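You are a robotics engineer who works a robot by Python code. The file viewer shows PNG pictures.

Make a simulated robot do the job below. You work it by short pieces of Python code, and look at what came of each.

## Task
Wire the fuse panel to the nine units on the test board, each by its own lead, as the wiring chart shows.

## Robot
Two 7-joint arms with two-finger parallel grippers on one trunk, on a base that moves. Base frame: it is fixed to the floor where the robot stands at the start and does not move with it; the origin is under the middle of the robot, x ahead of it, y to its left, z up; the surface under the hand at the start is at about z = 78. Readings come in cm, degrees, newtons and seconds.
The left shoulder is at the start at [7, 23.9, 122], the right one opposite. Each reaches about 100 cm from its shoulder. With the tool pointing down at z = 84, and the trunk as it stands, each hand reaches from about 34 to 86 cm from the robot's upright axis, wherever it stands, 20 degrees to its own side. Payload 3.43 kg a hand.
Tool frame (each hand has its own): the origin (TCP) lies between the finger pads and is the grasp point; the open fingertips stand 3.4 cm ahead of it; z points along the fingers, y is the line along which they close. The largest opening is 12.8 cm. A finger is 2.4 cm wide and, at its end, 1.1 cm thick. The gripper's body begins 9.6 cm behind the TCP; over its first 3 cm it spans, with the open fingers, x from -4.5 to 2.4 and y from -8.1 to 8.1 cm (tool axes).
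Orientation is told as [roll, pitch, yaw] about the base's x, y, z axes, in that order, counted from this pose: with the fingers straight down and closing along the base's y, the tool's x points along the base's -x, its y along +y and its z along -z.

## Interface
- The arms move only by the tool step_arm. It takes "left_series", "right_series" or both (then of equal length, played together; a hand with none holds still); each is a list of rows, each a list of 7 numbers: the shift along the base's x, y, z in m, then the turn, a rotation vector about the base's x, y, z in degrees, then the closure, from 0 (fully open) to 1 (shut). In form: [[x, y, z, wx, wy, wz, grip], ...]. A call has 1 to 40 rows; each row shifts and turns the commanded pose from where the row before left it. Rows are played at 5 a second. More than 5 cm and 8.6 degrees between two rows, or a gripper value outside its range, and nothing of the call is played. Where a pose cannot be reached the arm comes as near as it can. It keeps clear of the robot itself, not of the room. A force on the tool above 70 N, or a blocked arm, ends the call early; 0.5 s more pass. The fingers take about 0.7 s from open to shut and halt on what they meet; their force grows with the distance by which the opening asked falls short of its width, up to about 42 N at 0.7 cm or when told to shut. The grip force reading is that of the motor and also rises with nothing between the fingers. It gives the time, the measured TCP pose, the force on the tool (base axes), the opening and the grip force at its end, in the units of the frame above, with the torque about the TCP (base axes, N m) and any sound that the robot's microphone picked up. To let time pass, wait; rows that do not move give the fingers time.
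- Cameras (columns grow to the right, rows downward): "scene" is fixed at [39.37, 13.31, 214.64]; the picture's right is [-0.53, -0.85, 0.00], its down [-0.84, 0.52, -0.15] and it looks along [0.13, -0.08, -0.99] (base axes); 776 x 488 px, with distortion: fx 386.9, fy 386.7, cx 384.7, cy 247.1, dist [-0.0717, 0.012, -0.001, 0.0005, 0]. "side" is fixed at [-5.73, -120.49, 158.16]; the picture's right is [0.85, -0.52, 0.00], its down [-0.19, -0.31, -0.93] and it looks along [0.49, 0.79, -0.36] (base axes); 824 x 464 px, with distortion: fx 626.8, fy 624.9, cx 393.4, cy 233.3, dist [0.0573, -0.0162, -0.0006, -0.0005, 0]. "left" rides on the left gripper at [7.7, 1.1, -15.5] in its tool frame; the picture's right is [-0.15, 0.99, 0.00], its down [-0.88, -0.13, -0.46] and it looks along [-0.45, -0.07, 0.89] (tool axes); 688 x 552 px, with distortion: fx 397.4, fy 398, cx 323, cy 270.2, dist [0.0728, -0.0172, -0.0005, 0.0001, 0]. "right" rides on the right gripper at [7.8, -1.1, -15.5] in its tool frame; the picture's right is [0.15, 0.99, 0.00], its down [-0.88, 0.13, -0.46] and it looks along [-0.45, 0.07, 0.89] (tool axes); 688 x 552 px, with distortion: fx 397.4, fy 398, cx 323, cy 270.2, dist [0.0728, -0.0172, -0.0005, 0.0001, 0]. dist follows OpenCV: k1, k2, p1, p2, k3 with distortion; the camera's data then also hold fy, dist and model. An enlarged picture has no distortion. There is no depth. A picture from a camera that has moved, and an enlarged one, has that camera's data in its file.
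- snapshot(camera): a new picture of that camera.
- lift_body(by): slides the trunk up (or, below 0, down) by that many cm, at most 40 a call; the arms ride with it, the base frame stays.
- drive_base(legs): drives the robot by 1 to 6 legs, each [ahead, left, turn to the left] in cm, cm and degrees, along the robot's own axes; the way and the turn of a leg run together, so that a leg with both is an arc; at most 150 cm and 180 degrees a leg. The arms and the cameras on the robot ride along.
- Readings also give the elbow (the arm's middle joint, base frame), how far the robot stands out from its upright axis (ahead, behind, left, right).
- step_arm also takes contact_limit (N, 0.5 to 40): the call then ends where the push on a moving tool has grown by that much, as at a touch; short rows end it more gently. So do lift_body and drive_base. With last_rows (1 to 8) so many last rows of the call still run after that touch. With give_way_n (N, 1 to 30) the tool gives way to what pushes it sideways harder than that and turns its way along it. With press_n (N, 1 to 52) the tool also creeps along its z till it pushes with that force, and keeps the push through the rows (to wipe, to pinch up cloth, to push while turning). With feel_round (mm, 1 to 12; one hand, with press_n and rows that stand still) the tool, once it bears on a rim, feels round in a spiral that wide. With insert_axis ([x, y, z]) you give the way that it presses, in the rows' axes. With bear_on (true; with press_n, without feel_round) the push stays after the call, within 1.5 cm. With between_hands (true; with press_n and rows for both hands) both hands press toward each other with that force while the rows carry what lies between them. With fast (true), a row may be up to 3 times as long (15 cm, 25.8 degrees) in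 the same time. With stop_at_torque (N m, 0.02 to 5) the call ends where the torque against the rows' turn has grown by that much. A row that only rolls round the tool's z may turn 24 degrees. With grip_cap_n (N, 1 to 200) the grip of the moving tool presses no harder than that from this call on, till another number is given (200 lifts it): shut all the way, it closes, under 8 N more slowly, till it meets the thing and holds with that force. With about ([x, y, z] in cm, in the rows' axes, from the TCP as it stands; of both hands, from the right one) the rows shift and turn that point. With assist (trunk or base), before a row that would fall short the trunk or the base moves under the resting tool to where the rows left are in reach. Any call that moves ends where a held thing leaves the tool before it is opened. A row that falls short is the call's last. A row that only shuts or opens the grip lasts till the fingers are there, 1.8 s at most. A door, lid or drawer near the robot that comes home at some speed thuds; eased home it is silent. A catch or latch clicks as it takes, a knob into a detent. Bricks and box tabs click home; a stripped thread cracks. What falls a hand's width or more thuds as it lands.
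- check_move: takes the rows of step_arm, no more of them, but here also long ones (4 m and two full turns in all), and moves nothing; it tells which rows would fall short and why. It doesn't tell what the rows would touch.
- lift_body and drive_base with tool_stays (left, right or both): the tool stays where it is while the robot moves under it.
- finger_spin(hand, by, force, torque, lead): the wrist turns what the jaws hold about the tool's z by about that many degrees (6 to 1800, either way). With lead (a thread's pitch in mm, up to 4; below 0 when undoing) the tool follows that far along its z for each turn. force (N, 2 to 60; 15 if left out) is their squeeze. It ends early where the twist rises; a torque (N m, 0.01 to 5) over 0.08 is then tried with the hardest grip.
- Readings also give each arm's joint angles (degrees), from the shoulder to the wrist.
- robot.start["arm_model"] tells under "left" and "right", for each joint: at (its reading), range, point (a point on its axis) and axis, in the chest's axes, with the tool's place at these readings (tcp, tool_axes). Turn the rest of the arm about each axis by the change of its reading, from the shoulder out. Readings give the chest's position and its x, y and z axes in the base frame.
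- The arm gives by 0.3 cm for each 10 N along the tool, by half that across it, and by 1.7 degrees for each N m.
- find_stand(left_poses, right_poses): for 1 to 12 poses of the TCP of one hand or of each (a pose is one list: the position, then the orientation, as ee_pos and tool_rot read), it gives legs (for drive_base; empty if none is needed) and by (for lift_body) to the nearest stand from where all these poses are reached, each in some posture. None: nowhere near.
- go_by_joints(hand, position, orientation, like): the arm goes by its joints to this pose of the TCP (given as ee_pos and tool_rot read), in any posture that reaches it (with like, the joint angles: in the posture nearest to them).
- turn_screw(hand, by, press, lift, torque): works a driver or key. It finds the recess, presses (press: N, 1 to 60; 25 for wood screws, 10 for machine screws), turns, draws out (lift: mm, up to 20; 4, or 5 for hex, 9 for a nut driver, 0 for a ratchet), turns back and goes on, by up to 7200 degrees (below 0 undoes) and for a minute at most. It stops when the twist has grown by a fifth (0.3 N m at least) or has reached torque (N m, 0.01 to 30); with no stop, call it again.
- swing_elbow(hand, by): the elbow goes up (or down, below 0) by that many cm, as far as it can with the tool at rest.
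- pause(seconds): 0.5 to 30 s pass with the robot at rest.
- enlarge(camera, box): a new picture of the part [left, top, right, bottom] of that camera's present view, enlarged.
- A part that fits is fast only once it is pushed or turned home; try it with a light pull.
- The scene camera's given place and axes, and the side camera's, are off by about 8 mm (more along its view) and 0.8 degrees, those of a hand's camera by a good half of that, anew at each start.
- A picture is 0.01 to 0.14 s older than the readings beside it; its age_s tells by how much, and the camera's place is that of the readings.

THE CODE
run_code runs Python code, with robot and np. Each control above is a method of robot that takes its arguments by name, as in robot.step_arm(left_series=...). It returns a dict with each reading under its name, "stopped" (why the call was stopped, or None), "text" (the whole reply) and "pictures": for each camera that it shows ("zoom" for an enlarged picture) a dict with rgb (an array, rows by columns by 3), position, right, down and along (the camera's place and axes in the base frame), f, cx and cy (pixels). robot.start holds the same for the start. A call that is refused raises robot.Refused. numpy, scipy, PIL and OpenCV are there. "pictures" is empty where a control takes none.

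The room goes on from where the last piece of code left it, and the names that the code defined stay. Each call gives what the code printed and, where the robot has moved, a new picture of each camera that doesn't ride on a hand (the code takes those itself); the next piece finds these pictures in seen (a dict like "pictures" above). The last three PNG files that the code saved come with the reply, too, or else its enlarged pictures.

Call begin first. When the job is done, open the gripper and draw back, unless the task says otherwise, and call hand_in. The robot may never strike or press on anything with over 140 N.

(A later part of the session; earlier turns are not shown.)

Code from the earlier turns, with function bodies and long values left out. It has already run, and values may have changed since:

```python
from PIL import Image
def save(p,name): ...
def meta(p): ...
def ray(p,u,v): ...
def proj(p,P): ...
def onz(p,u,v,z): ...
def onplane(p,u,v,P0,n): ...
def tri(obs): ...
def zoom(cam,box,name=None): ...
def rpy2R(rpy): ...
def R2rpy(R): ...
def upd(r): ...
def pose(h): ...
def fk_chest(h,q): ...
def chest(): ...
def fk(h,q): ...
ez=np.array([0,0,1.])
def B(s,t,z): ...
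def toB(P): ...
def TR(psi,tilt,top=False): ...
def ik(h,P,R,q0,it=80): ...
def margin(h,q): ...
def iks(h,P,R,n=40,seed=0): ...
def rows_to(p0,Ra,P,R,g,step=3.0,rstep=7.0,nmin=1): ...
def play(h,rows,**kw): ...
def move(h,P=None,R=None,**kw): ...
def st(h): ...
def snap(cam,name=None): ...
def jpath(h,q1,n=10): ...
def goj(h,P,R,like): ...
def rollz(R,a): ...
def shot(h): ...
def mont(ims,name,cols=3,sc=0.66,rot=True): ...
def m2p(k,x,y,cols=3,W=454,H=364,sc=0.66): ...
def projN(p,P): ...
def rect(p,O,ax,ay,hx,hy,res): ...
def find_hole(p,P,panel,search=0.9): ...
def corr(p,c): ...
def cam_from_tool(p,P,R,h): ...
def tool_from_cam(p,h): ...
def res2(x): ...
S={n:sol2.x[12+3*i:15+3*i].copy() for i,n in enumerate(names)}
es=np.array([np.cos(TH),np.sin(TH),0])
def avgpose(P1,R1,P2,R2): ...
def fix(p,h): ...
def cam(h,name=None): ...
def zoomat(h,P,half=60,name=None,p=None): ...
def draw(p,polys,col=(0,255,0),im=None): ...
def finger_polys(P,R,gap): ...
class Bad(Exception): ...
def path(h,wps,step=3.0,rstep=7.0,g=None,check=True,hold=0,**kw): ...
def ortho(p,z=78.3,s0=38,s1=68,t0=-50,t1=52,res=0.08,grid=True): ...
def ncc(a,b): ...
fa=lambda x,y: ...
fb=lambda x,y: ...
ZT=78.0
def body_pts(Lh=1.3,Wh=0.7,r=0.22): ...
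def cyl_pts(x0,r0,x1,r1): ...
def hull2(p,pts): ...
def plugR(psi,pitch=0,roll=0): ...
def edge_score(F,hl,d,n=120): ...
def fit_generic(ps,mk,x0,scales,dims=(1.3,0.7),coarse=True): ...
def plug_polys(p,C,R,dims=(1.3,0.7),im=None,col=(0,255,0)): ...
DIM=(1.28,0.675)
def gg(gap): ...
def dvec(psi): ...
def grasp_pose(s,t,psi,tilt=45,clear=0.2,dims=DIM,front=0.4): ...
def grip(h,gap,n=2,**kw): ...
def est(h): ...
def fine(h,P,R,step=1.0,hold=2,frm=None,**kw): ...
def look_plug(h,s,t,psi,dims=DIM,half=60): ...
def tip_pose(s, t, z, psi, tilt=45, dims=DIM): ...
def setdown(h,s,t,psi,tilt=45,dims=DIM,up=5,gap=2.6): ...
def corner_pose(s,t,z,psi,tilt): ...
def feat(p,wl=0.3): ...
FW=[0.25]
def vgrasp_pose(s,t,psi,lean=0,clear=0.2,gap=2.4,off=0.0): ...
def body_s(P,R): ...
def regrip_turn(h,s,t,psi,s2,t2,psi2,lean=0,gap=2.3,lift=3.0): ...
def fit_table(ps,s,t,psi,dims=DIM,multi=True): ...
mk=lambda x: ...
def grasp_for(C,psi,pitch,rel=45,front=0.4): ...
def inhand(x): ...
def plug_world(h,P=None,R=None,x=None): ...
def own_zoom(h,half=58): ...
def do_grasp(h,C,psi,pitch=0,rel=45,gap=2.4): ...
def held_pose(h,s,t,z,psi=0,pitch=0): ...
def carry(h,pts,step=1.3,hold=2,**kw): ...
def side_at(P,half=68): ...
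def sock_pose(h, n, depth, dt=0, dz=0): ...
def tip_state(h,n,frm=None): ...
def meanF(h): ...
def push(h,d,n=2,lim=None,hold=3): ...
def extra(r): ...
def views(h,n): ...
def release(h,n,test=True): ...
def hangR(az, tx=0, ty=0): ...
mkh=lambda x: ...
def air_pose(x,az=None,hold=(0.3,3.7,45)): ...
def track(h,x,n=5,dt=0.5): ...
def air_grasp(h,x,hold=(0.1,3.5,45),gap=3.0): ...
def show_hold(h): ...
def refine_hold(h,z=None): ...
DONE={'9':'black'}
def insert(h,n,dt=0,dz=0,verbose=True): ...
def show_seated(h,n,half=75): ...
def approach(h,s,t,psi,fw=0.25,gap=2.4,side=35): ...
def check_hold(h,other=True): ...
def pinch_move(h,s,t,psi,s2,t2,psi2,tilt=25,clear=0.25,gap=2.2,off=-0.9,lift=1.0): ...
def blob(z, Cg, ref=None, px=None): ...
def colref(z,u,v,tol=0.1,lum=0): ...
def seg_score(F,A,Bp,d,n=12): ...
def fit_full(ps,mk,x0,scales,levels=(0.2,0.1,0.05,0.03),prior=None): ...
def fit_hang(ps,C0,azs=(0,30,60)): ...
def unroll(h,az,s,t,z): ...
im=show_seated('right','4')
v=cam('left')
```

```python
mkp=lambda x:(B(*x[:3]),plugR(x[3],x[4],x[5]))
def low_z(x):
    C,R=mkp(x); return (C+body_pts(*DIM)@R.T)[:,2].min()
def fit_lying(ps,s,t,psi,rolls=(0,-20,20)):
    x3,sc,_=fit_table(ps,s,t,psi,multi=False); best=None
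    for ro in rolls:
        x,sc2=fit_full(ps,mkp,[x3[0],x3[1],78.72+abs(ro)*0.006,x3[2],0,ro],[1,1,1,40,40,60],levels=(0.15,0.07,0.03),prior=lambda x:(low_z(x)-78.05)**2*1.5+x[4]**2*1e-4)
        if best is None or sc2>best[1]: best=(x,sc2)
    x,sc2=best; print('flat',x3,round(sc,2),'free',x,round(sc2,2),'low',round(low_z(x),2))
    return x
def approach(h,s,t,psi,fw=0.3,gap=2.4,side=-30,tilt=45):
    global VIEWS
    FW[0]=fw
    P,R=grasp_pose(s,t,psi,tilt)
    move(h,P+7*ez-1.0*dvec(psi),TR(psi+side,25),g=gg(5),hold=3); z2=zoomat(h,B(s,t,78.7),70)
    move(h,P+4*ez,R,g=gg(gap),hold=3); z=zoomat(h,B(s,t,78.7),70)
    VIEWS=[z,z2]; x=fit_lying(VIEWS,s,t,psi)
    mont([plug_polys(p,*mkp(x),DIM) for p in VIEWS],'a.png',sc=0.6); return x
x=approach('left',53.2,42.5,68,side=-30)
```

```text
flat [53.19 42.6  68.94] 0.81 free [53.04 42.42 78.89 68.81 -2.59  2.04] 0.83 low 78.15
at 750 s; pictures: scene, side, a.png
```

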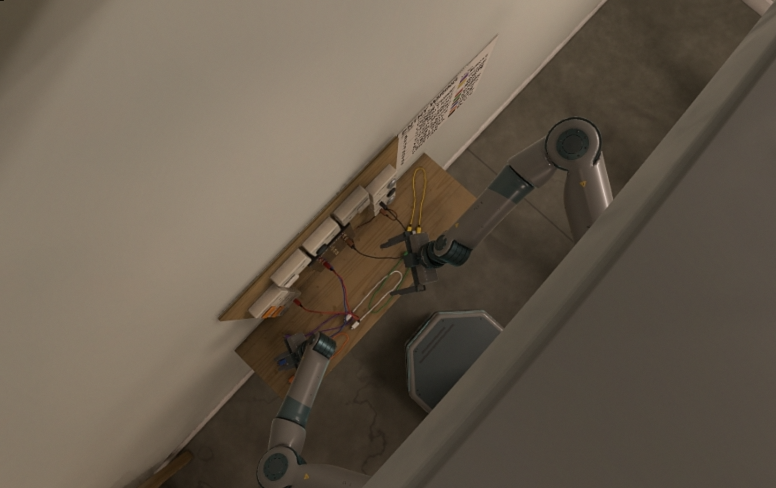

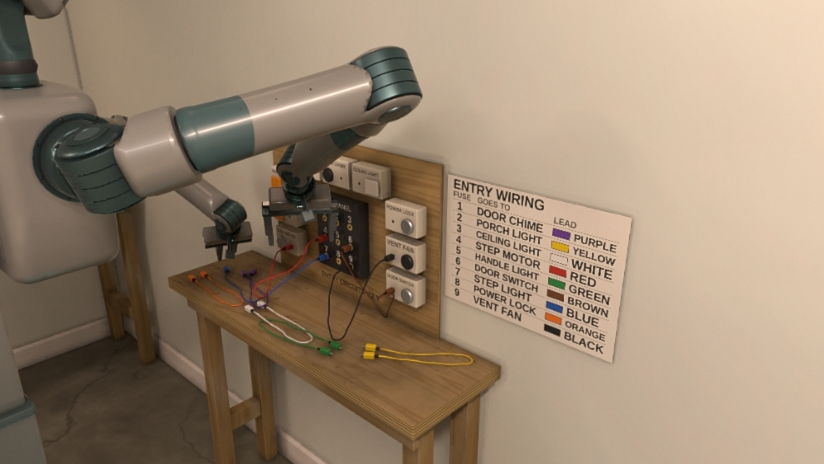

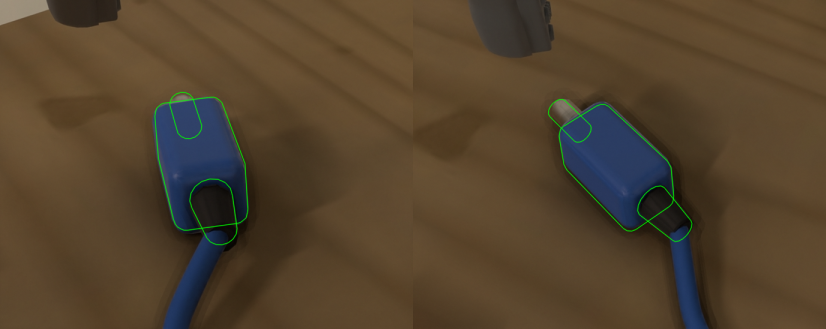

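```python
do_grasp('left',B(53.12,42.5,78.75),69,0)
carry('left',[(52,41,84,55),(52,34,93,20),(55,26,98,0),(56.5,22.57,98.08,0)],step=1.2); st('left')
check_hold('left')
```

```text
grasp err [ 0.   -0.06 -0.13] gap 1.26 hold [ 0.16  3.58 45.07]
left B [ 54.12  22.63 100.85] rpy [0.1, -45.0, 14.4] F [ 0.36  0.22 -0.3 ] gap 1.26 42.1 q [91.7, 44.0, -120.7, 124.4, 23.9, -68.2, 103.8] elb [ 30.02  52.33 132.68]
hold [ 0.16  3.58 45.07] -> [ 0.16  3.59 45.36] edges -1.0 1.35 0.0 1.24
at 760 s; pictures: scene, side, a.png
```

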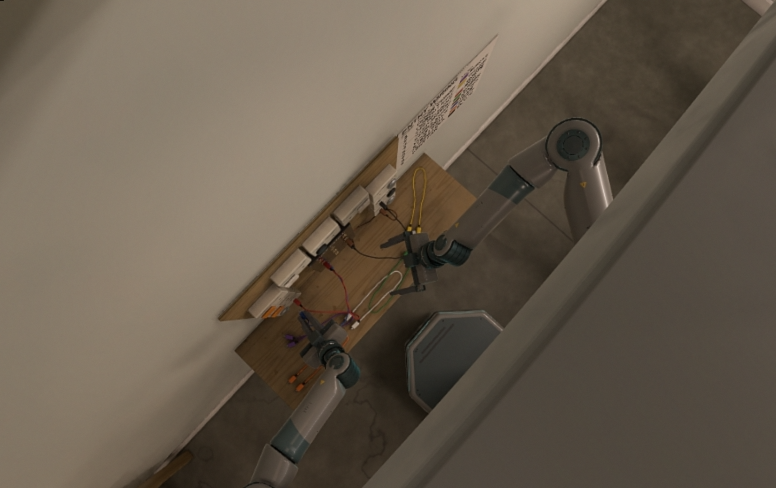

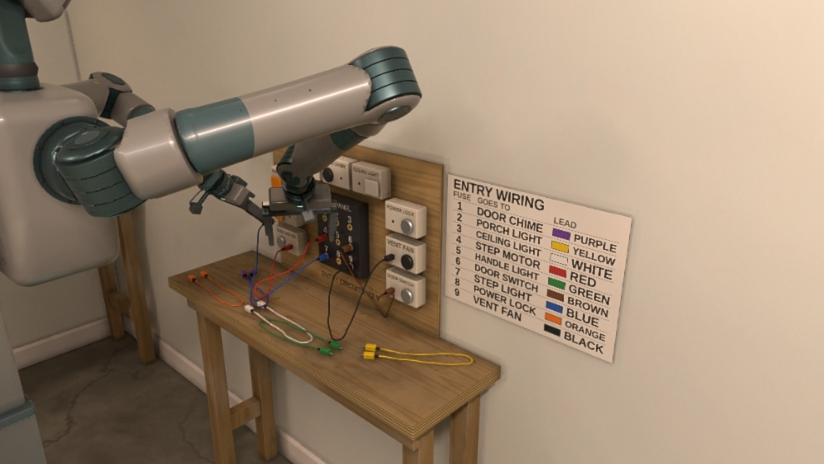

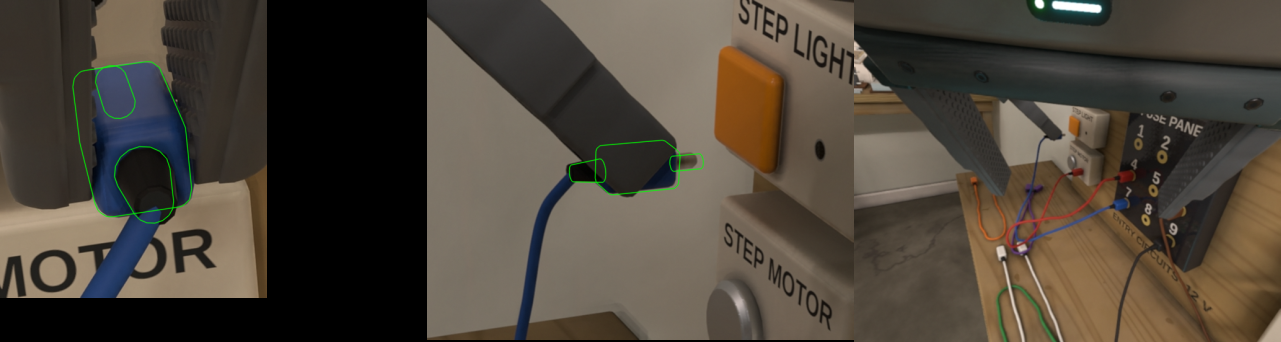

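```python
insert('left','SL',verbose=False); release('left','SL'); DONE['SL']='blue'
z=zoomat('right',S['SL']-es*2,57); im=plug_polys(z,S['SL']-es*DIM[0],plugR(0),DIM)[::-1,::-1]
move('right',B(44,-22,106),TR(40,35))
move('left',B(47,26,106),TR(0,0),g=0,hold=2)
v=cam('left'); mont([im],'a.png',sc=0.5,rot=False); Image.fromarray(ortho(v,z=78.7,t0=-5,t1=53,s0=36,s1=64,res=0.05)).save('b.png')
```

```text
snap; last [ 1.01 -0.01  0.  ] [-20.3   2.2   3.2] peak lateral 3.2
pull test [ 4.09 -0.07  0.8 ] depth [ 1.13 -0.03 -0.  ]
at 788 s; pictures: scene, side, a.png, b.png
```

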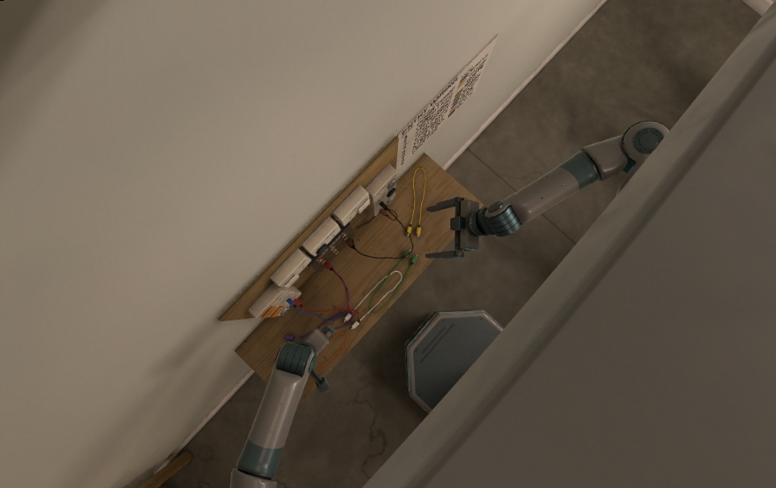

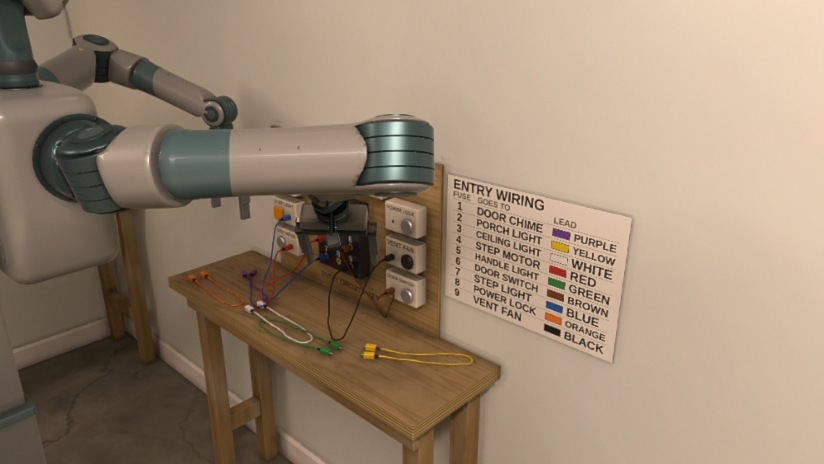

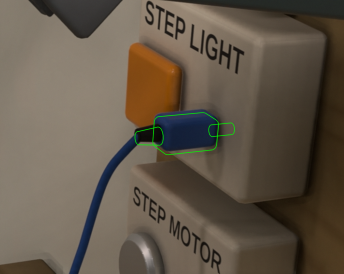

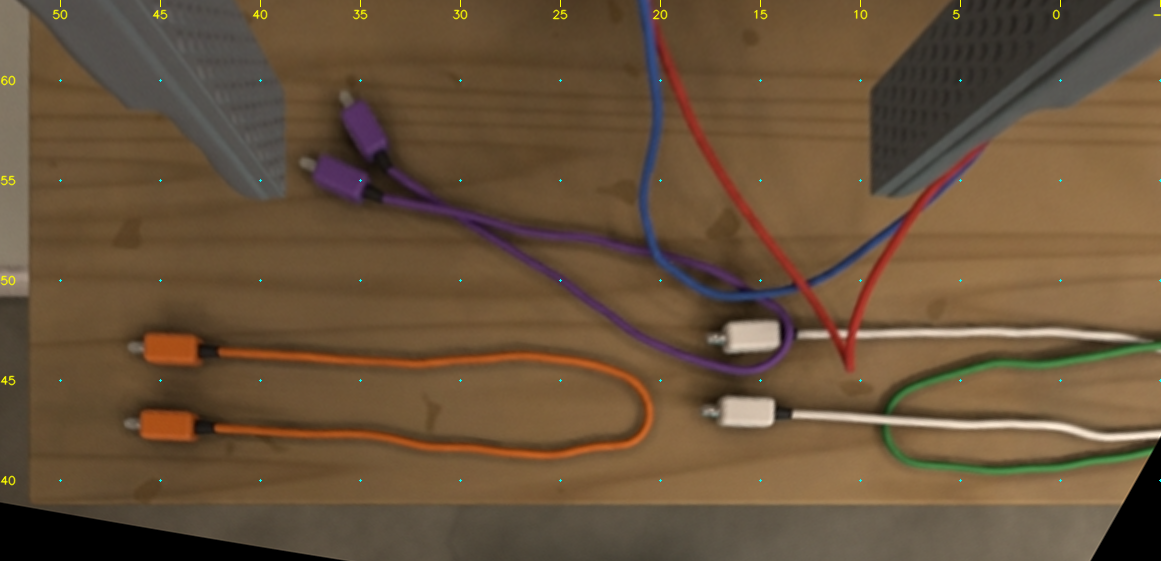

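```python
def grasp_for(C,psi,pitch,rel=45,front=0.55):
    tilt=rel+pitch; R=TR(psi,tilt); Rp=plugR(psi,pitch)
    Cl=C+Rp@np.array([DIM[0]-front-2.4*np.cos(np.radians(rel)),0,-0.55])
    if Cl[2]<ZT+0.2: Cl=Cl+ez*(ZT+0.2-Cl[2])
    return Cl-3.4*R[:,2]-1.2*R[:,0],R
move('left',B(45,40,94),TR(35,15))
x=approach('left',42.8,44.5,88,side=-30,tilt=42); st('left')
```

```text
flat [42.84 44.45 87.89] 0.85 free [42.85 44.49 78.64 87.49  0.21  1.04] 0.86 low 77.95
left B [42.81 42.11 85.39] rpy [0.2, -42.3, 102.3] F [ 0.1   0.39 -0.3 ] gap 2.4 0.0 q [72.9, 41.8, -116.9, 101.1, 51.1, -96.0, 160.9] elb [ 29.09  50.74 123.05]
at 793 s; pictures: scene, side, a.png
```

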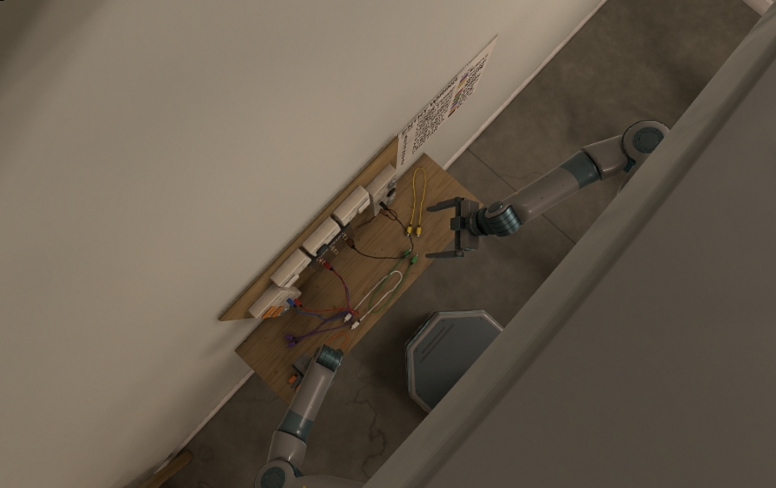

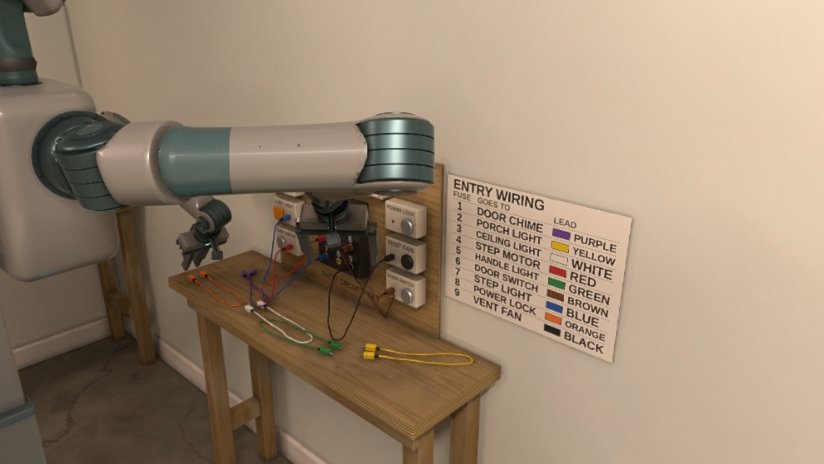

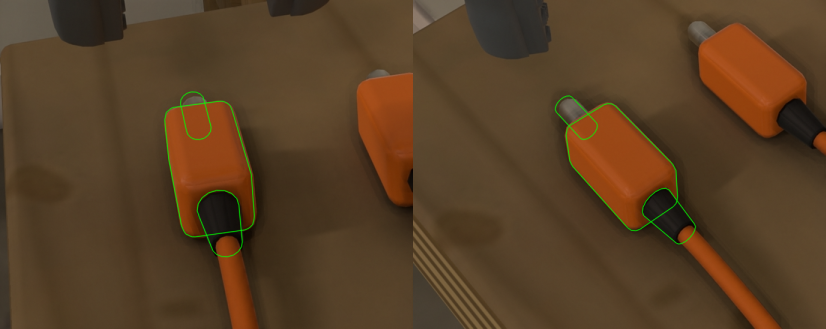

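```python
do_grasp('left',B(42.85,44.46,78.7),87.8,0,rel=43)
carry('left',[(44,43,86,75),(48,38,98,30),(52,36,110,0),(52,38,122,0)],step=1.3,hold=1)
carry('left',[(52,38,134,0),(51,30,140,0)],step=1.0,hold=2)
move('right',B(44,-26,103),TR(62,40),hold=1)
carry('left',[(51,0,141,0)],step=1.0,hold=2); upd(robot.pause(seconds=8))
z1=zoomat('right',B(45,0,94),90); mont([z1['rgb']],'a.png',sc=0.5)
```

```text
grasp err [ 0.07 -0.09  0.03] gap 1.3 hold [ 0.08  3.82 43.28]
at 827 s; pictures: scene, side, a.png
```

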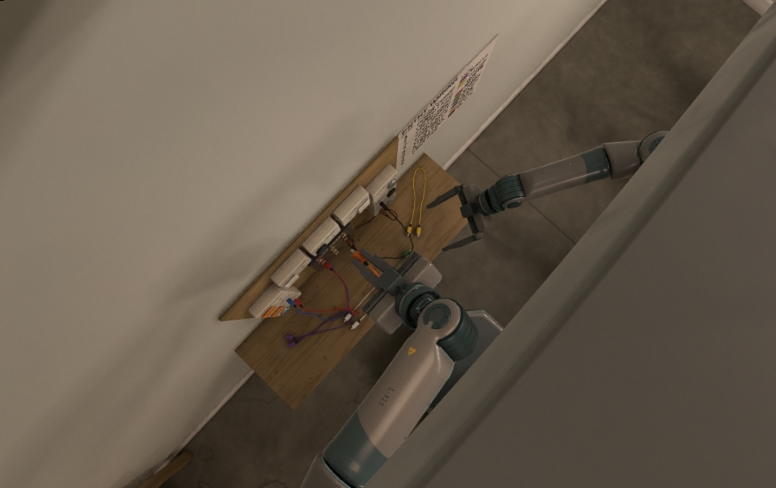

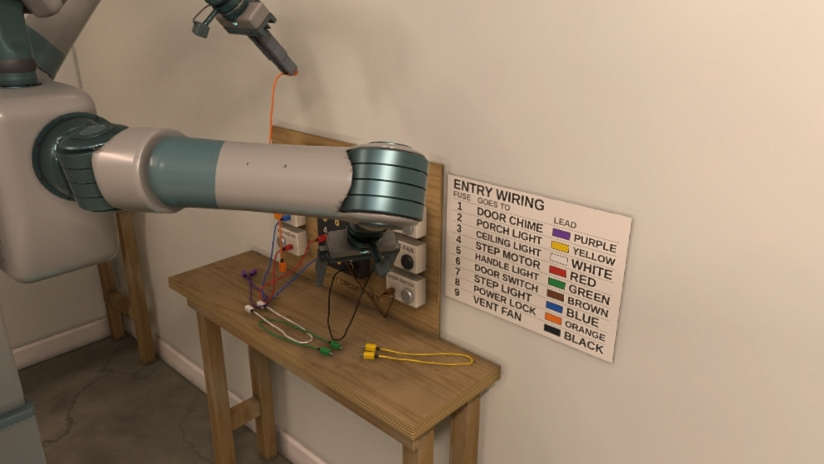

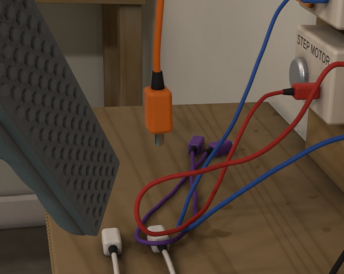

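```python
def hang_locate(h,z1,ref,Cg,fw=0.45):
    sg=1 if h=='right' else -1
    s,t,z=toB(Cg)
    u1=blob(z1,Cg,ref)
    move(h,B(s-3,t-12*sg,z+7),TR(40*sg,42),hold=3)
    z2=zoomat(h,Cg,85); u2=blob(z2,Cg,ref)
    Ch,e=tri([(z1,*u1),(z2,*u2)]); FW[0]=fw
    xh,sc_,ims=fit_hang([z1,z2],Ch); xh[3]=(xh[3]*sg+12)%90*sg-12*sg if False else xh[3]; print(toB(Ch),np.round(e,2),xh,round(sc_,2))
    return xh,[z1,z2]
def hang_approach(h,xh,zs):
    sg=1 if h=='right' else -1
    xh=xh.copy(); xh[3]=((xh[3]*sg+12)%90-12)*sg; az=xh[3]; s,t,z=xh[:3]
    P,R=air_pose(xh)
    path(h,[(B(s-1,t-15*sg,z+6),rollz(TR(40*sg,42),-60*sg)),(B(s-1,t-14*sg,z+5),rollz(TR((az+40*sg)/2,45),-120*sg)),(B(s-2,t-10*sg,z+4),R)],g=gg(4.5))
    move(h,P-5.5*R[:,2],R,step=2,hold=4); st(h)
    z3=zoomat(h,B(*xh[:3]),57)
    xh,sc_,ims=fit_hang(zs+[z3],B(*xh[:3]),(az-15,az,az+15)); print(xh,round(sc_,2)); mont(ims,'a.png',sc=0.5)
    return xh
ORA=colref(z1,687-316,z1['rgb'].shape[0]-1-220,0.07); print(ORA)
xh,zs=hang_locate('right',z1,ORA,B(45,0,94))
xh=hang_approach('right',xh,zs)
```

```text
(array([0.62, 0.29, 0.09]), 0.07, 0)
[44.49  0.41 95.33] [0.01 0.01] [44.39  0.34 95.54 94.47  2.6  -2.73] 0.76
right B [ 37.32  -0.52 101.61] rpy [-3.1, 47.8, -163.4] F [ 1.2   1.45 -0.4 ] gap 4.48 0.1 q [83.5, 8.4, -119.8, 138.4, 25.3, -106.9, -48.2] elb [ 40.56 -26.75 127.62]
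[44.39  0.34 95.55  4.38  1.09 -2.29] 0.82
at 838 s; pictures: scene, side, a.png
```

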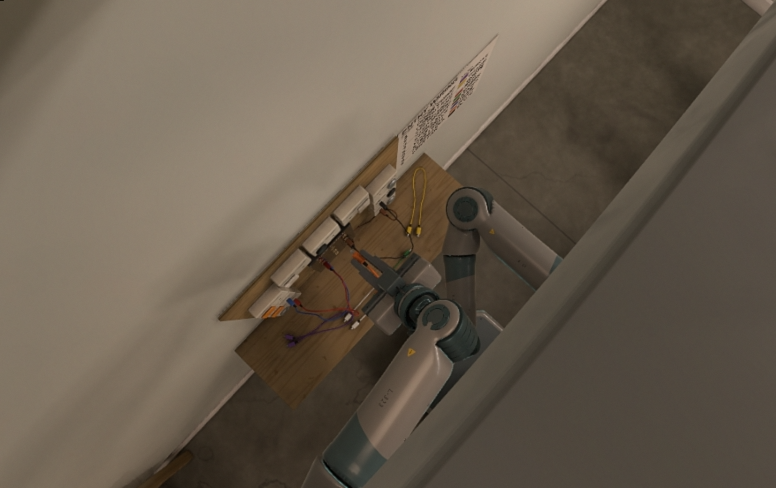

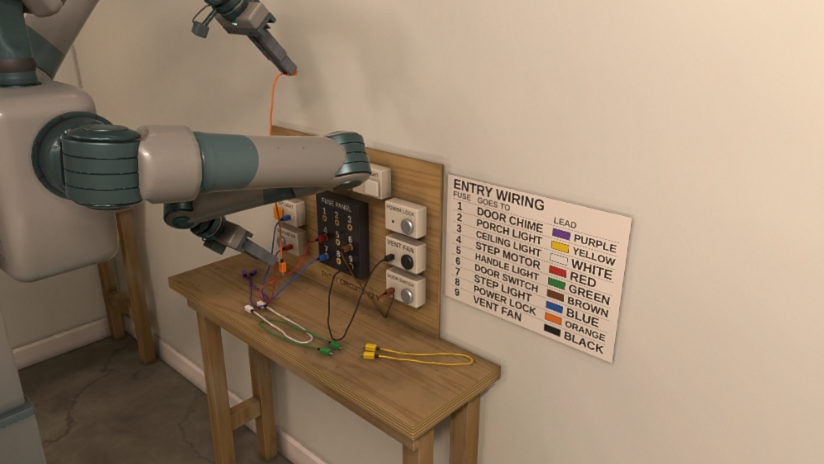

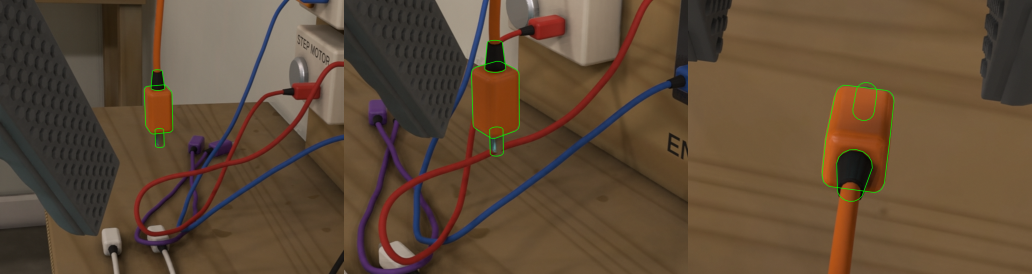

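```python
air_grasp('right',xh,hold=(0.05,3.6,45)); im=refine_hold('right')
carry('left',[(54,4,130,0),(56,6,120,0)],step=1.5,hold=1)
P,R=pose('right'); move('right',B(47,-19,102),TR(184,-35),step=1.5)
carry('left',[(54,4,104,0),(54,1.95,94,0),(56.5,1.95,90.57,0)],step=1.3); st('left')
unroll('right',4,47,-21,106)
im2=refine_hold('left'); z=side_at(B(54,-4,92),100)
mont([im,im2,cam('left')['rgb'][::-1,::-1]],'a.png',sc=0.62,rot=False); save(z,'b.png')
```

```text
gap 1.24 hold [ 0.01  3.53 45.07] [0.01 0.04 3.53]
hold [ 0.01  3.53 45.07] -> [ 0.03  3.56 45.55] edges -4.0 1.8 -2.5 1.64
left B [53.78  2.02 93.32] rpy [0.2, -43.3, 14.3] F [ 0.51 -0.03  0.2 ] gap 1.24 42.4 q [87.1, 10.5, -125.9, 108.1, 29.6, -74.2, 121.9] elb [ 40.25  29.88 129.83]
right B [ 47.05 -20.94 105.98] rpy [0.5, 0.0, 14.5] F [ 0.24 -0.27 -0.8 ] gap 1.26 42.2 q [110.1, 38.8, -124.7, 112.9, 96.7, -63.8, 68.5] elb [ 32.34 -48.04 144.29]
hold [ 0.08  3.82 43.28] -> [-0.02  3.71 42.47] edges 16.0 2.4 14.0 1.11
at 865 s; pictures: scene, side, a.png, b.png
```

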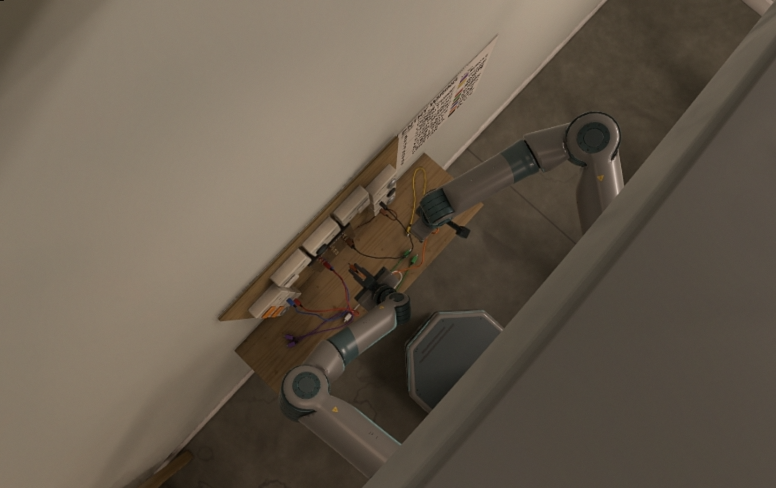

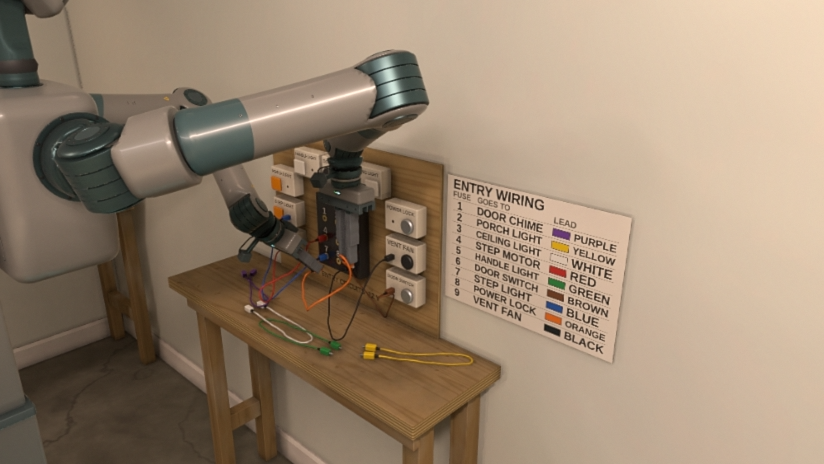

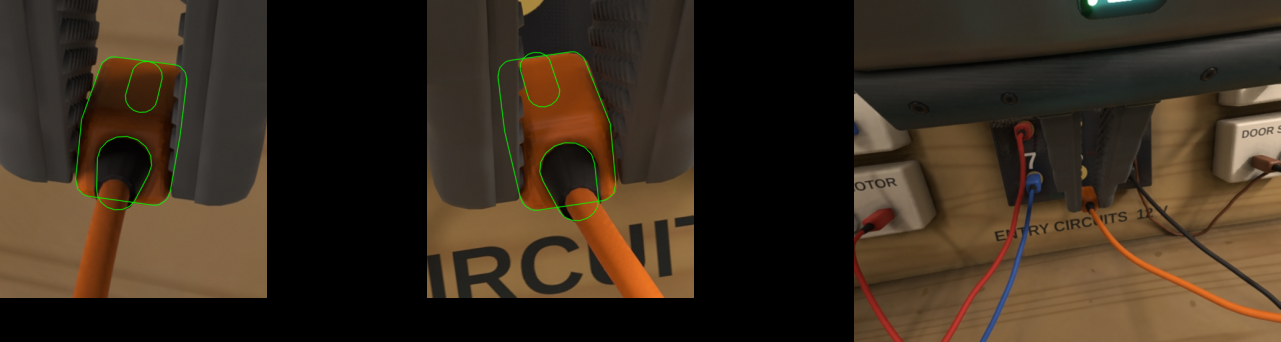

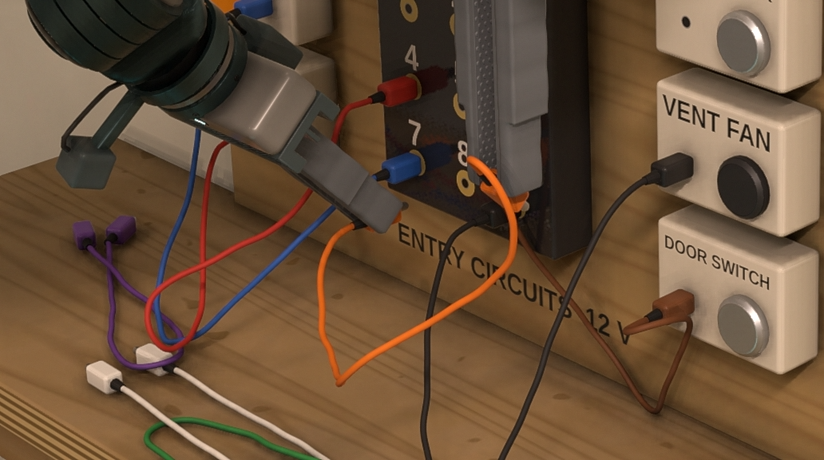

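```python
insert('left','8',verbose=False); release('left','8'); DONE['8']='orange'
im=show_seated('left','8')
move('left',B(46,14,110),TR(-50,40),g=0)
carry('right',[(52,-19.5,107,0),(56.5,-18.66,107.08,0)],step=1.3); st('right')
check_hold('right'); mont([im],'b.png',sc=0.5,rot=False)
```

```text
snap; last [ 0.98 -0.06  0.06] [-19.8   2.7   3. ] peak lateral 3.0
pull test [ 2.1  -0.08  2.22] depth [ 1.11 -0.01  0.12]
right B [ 54.03 -18.72 109.68] rpy [0.3, -45.5, 13.6] F [-0.02 -0.1  -0.1 ] gap 1.27 42.3 q [103.4, 40.2, -122.3, 129.6, 34.1, -72.5, 107.9] elb [ 32.94 -48.69 140.81]
hold [ 0.03  3.56 45.55] -> [ 0.03  3.56 46.25] edges -1.5 1.74 1.0 2.11
at 896 s; pictures: scene, side, a.png, b.png
```

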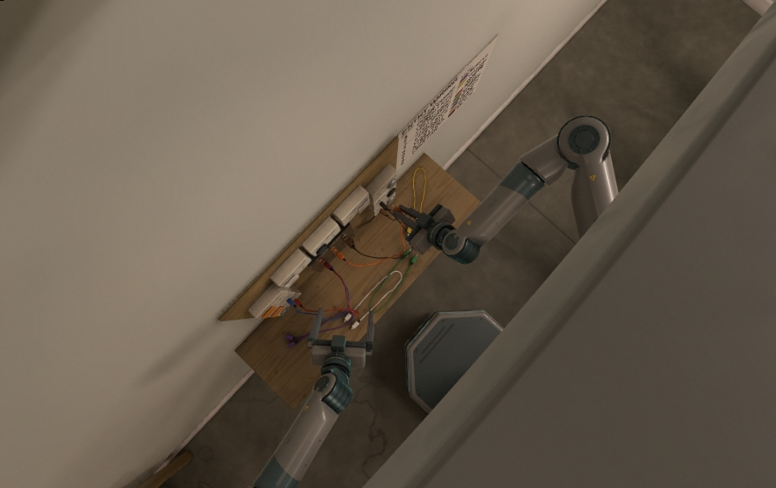

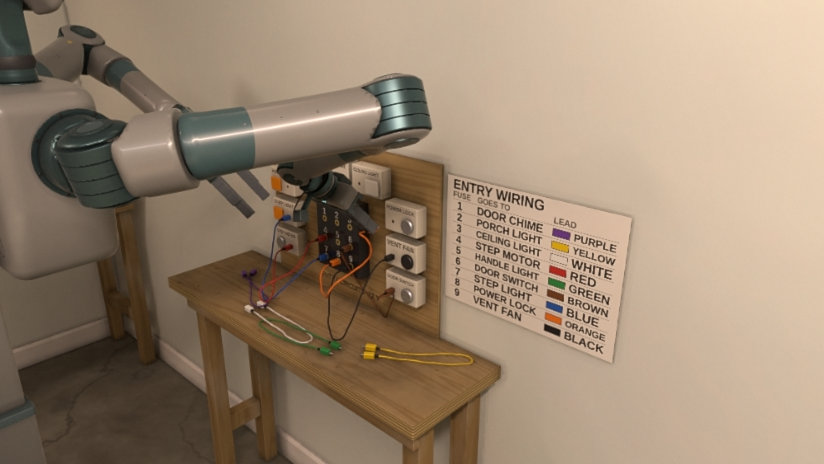

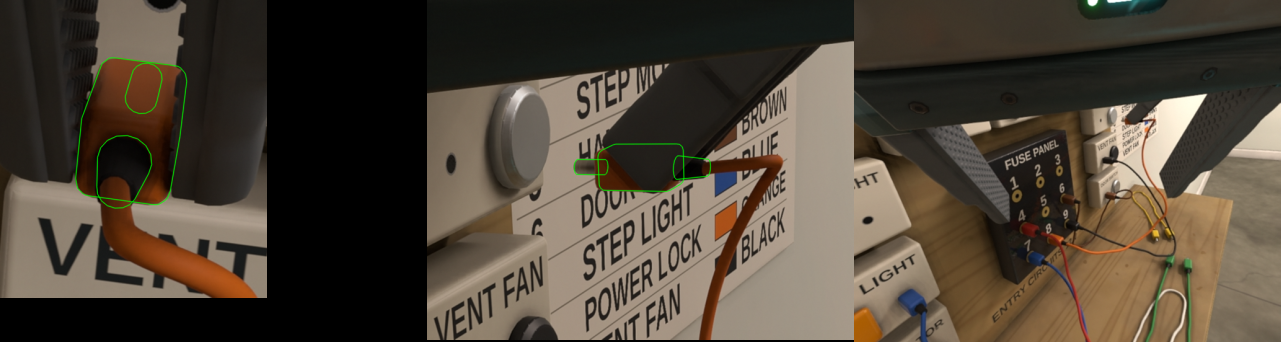

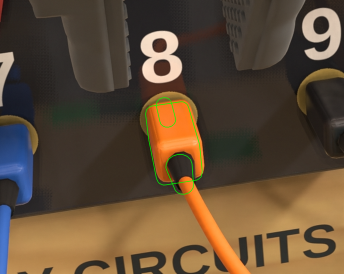

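```python
insert('right','PK',verbose=False); release('right','PK'); DONE['PK']='orange'
z=zoomat('left',S['PK']-es*2,57); im=plug_polys(z,S['PK']-es*DIM[0],plugR(0),DIM)[::-1,::-1]
move('left',B(44,30,106),TR(-40,40))
move('right',B(44,-4,106),TR(0,-3),g=0,hold=2)
v=cam('right'); mont([im],'a.png',sc=0.5,rot=False); Image.fromarray(ortho(v,z=78.5,t0=-32,t1=26,s0=36,s1=62,res=0.05)).save('b.png')
```

```text
snap; last [0.87 0.05 0.03] [-16.    0.6   1. ] peak lateral 1.1
pull test [2.71 0.32 0.37] depth [ 0.84 -0.05  0.07]
at 923 s; pictures: scene, side, a.png, b.png
```

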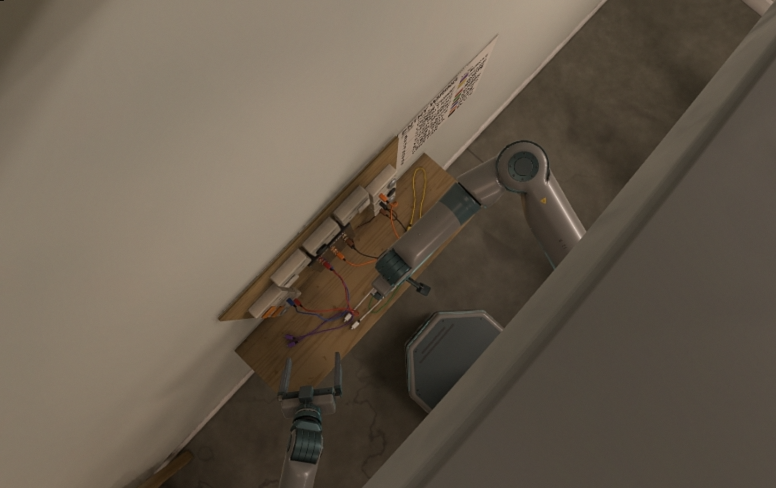

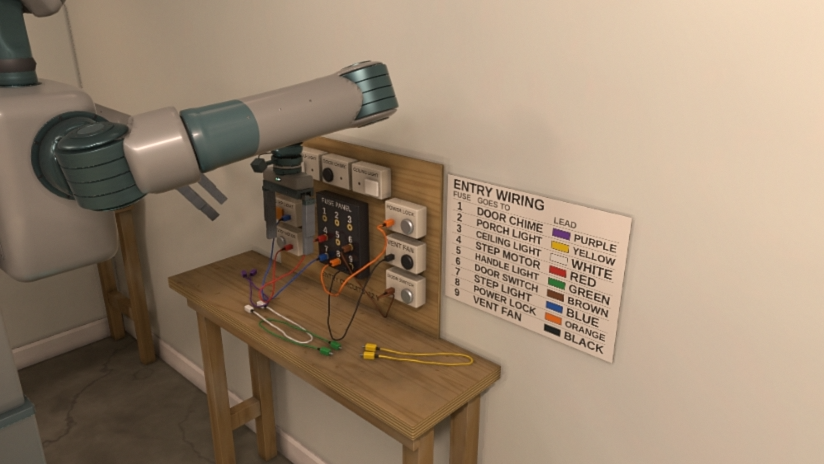

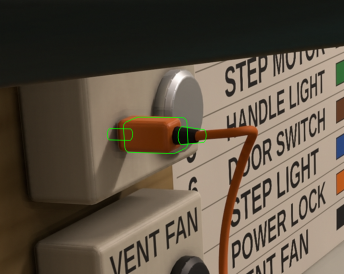

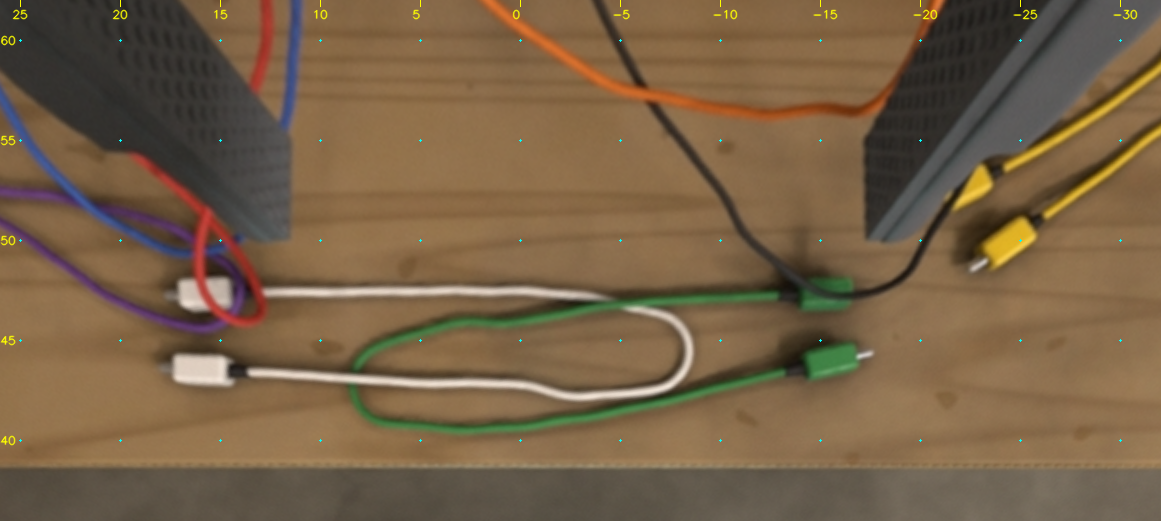

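```python
move('right',B(46,-30,106),TR(30,30)); move('right',B(44,-40,104),TR(50,42))
move('left',B(42,0,99),TR(-50,30))
x=approach('left',43.9,-15.4,-78,side=28); st('left')
```

```text
flat [ 43.92 -15.41 -76.8 ] 0.86 free [ 43.88 -15.31  78.76 -77.86   0.15  -3.01] 0.87 low 78.06
left B [ 43.45 -13.02  85.45] rpy [-0.4, -44.8, -63.4] F [-0.17  0.15 -0.1 ] gap 2.4 0.0 q [72.6, 14.2, -118.7, 95.8, 36.8, -18.8, 38.4] elb [ 37.67  31.82 119.88]
at 935 s; pictures: scene, side, a.png
```

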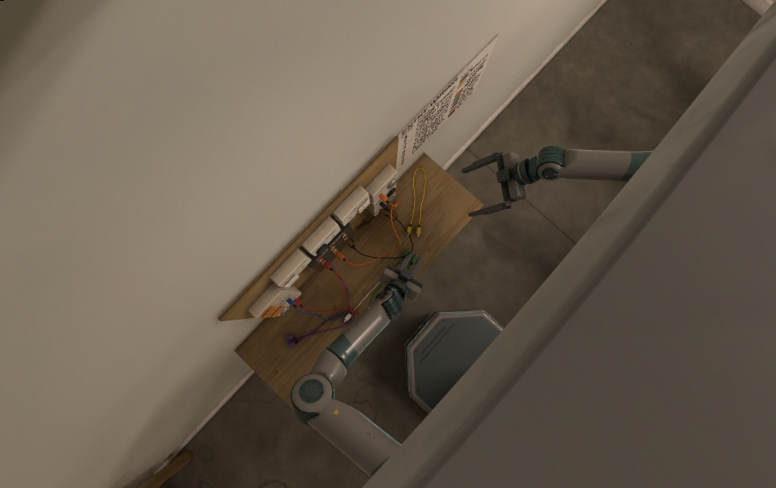

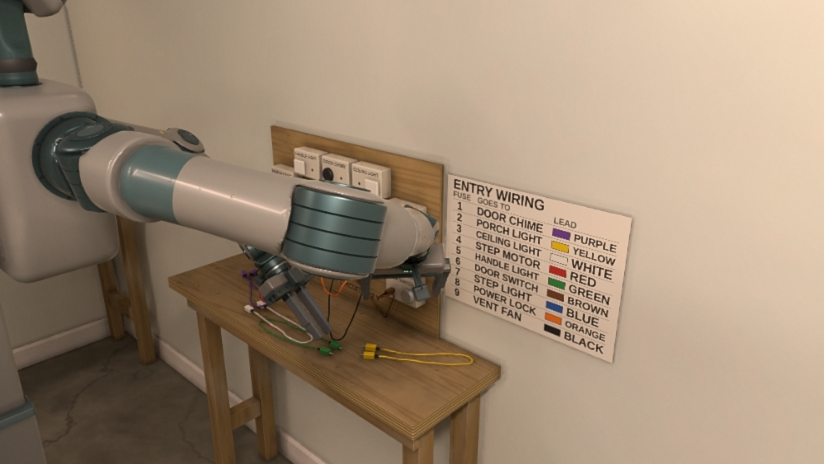

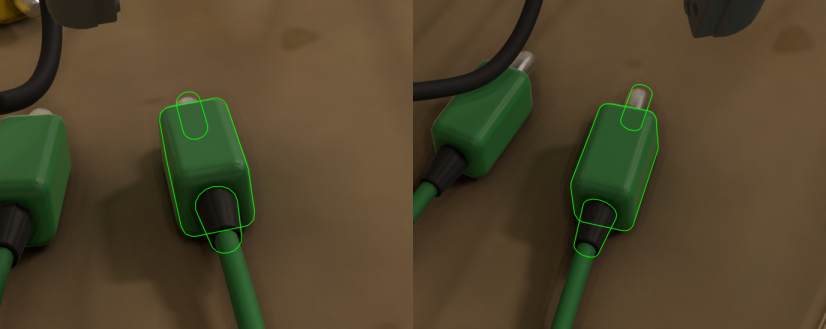

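```python
do_grasp('left',B(43.9,-15.38,78.72),-77.3,0,gap=2.2)
carry('left',[(44,-14,84,-72),(45,-5,95,-45),(48,3,105,-15),(49,6,112,0)],step=1.2,hold=3); st('left')
move('right',B(42,-22,100),TR(72,36),hold=2)
z=zoomat('right',B(44,6,81),110)
carry('left',[(49,8,120,0)],step=0.8,hold=4)
z2=zoomat('right',B(44,6,81),110); mont([z['rgb'],z2['rgb']],'a.png',sc=0.8)
```

```text
grasp err [-0.08 -0.02  0.09] gap 1.27 hold [ 0.21  3.78 44.85]
left B [ 46.33   5.98 114.82] rpy [0.2, -45.1, 14.2] F [-0.44 -0.09 -0.8 ] gap 1.27 41.9 q [80.3, 23.7, -84.4, 135.1, 39.9, -109.3, 98.7] elb [ 37.78  38.82 127.38]
at 953 s; pictures: scene, side, a.png
```

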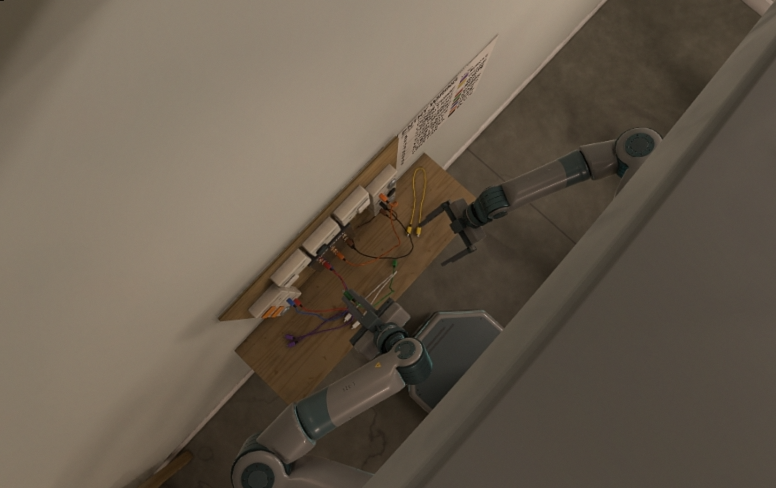

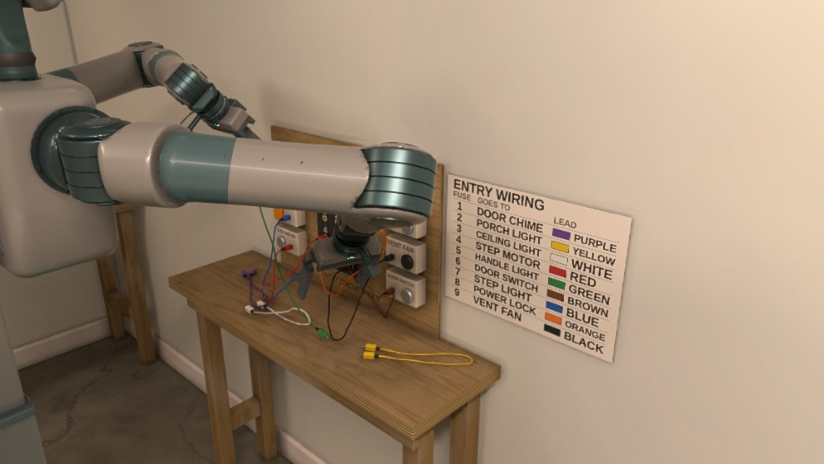

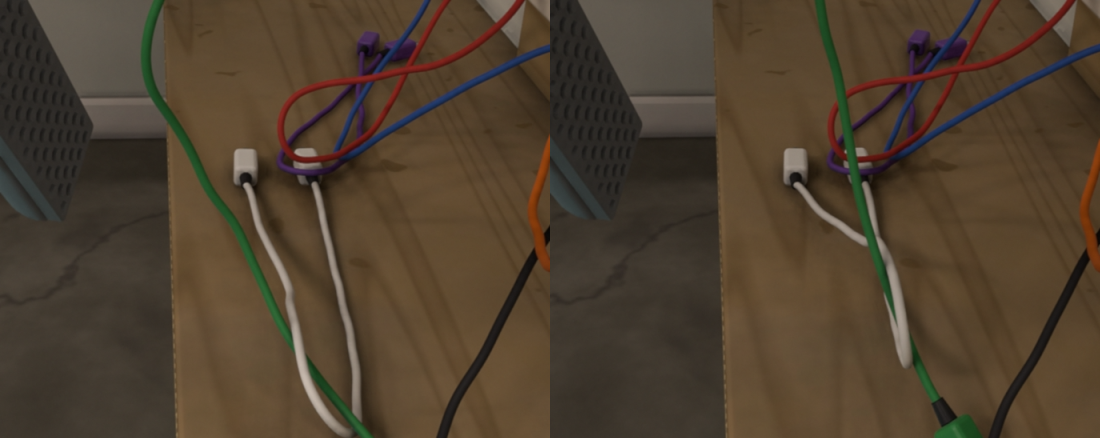

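```python
carry('left',[(50,6,127,0)],step=0.6,hold=5)
z=zoomat('right',B(45,3,83),120)
carry('left',[(51,4,133,0)],step=0.6,hold=5)
z2=zoomat('right',B(45,3,83),120); mont([z['rgb'],z2['rgb']],'a.png',sc=0.8)
```

```text
at 961 s; pictures: scene, side, a.png
```

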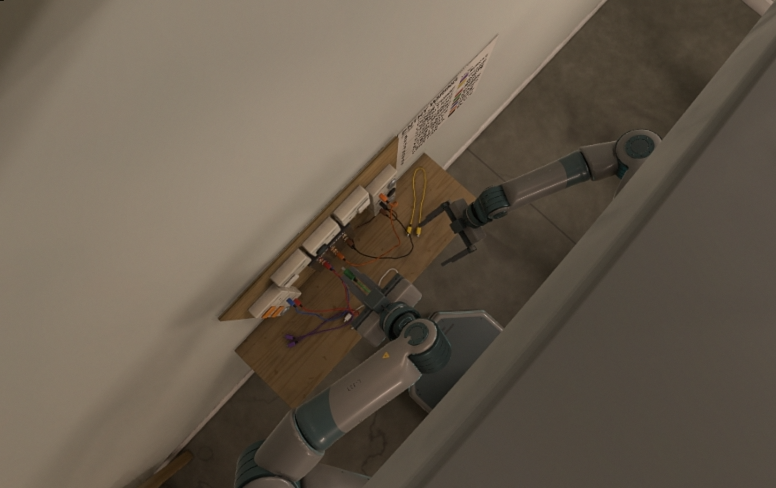

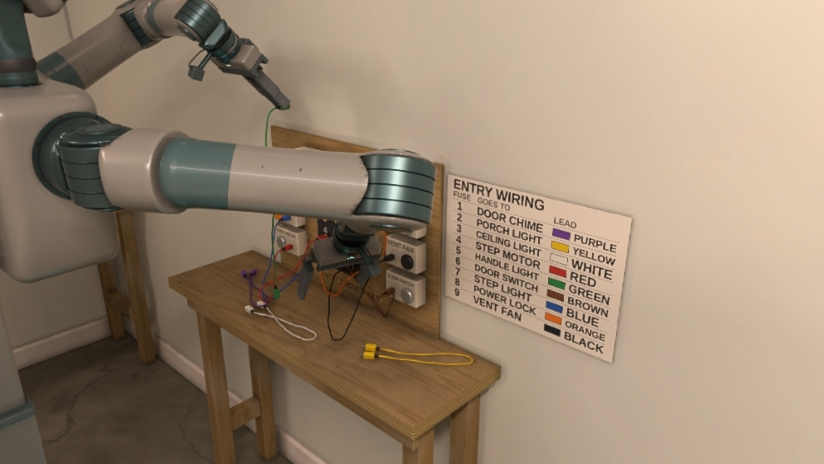

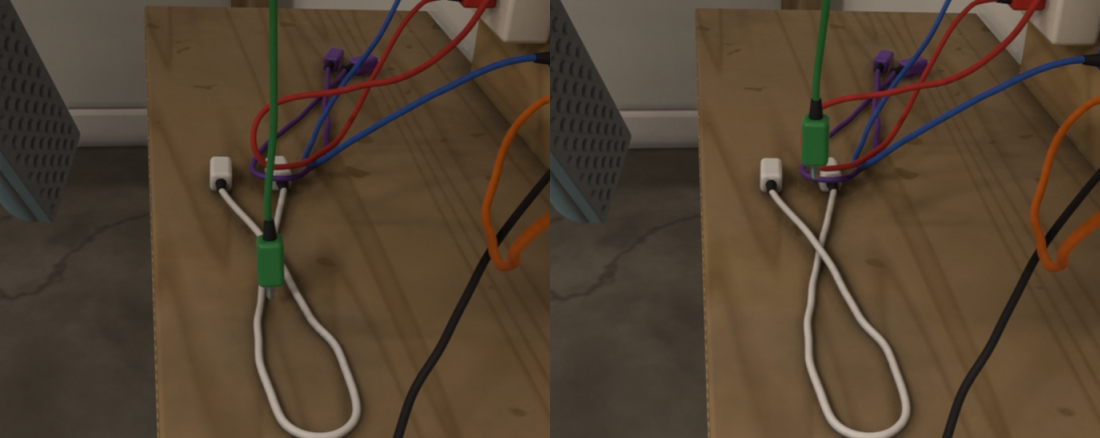

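```python
GRN=colref(z2,int(687-(815-550)/0.8),int(z2['rgb'].shape[0]-1-140/0.8),0.1); print(GRN)
carry('left',[(52,2,141,0)],step=0.8,hold=2)
move('right',B(44,-24,103),TR(62,40),hold=1); upd(robot.pause(seconds=7))
z1=zoomat('right',B(46,2,94),90)
xh,zs=hang_locate('right',z1,GRN,B(46,2,94))
xh=hang_approach('right',xh,zs)
```

```text
(array([0.24, 0.5 , 0.26]), 0.1, 0)
[45.26  2.41 95.45] [0.03 0.03] [45.32  2.57 95.46 78.46  1.93 -2.43] 0.76
right B [ 38.49   3.83 101.49] rpy [-3.4, 46.9, -179.6] F [ 0.12 -0.75 -0.2 ] gap 4.5 0.0 q [91.0, -5.5, -120.8, 126.4, 46.0, -105.2, -28.5] elb [ 40.61 -16.46 132.83]
[ 45.4    2.77  95.41 -11.19  -1.28  -2.41] 0.75
at 982 s; pictures: scene, side, a.png
```

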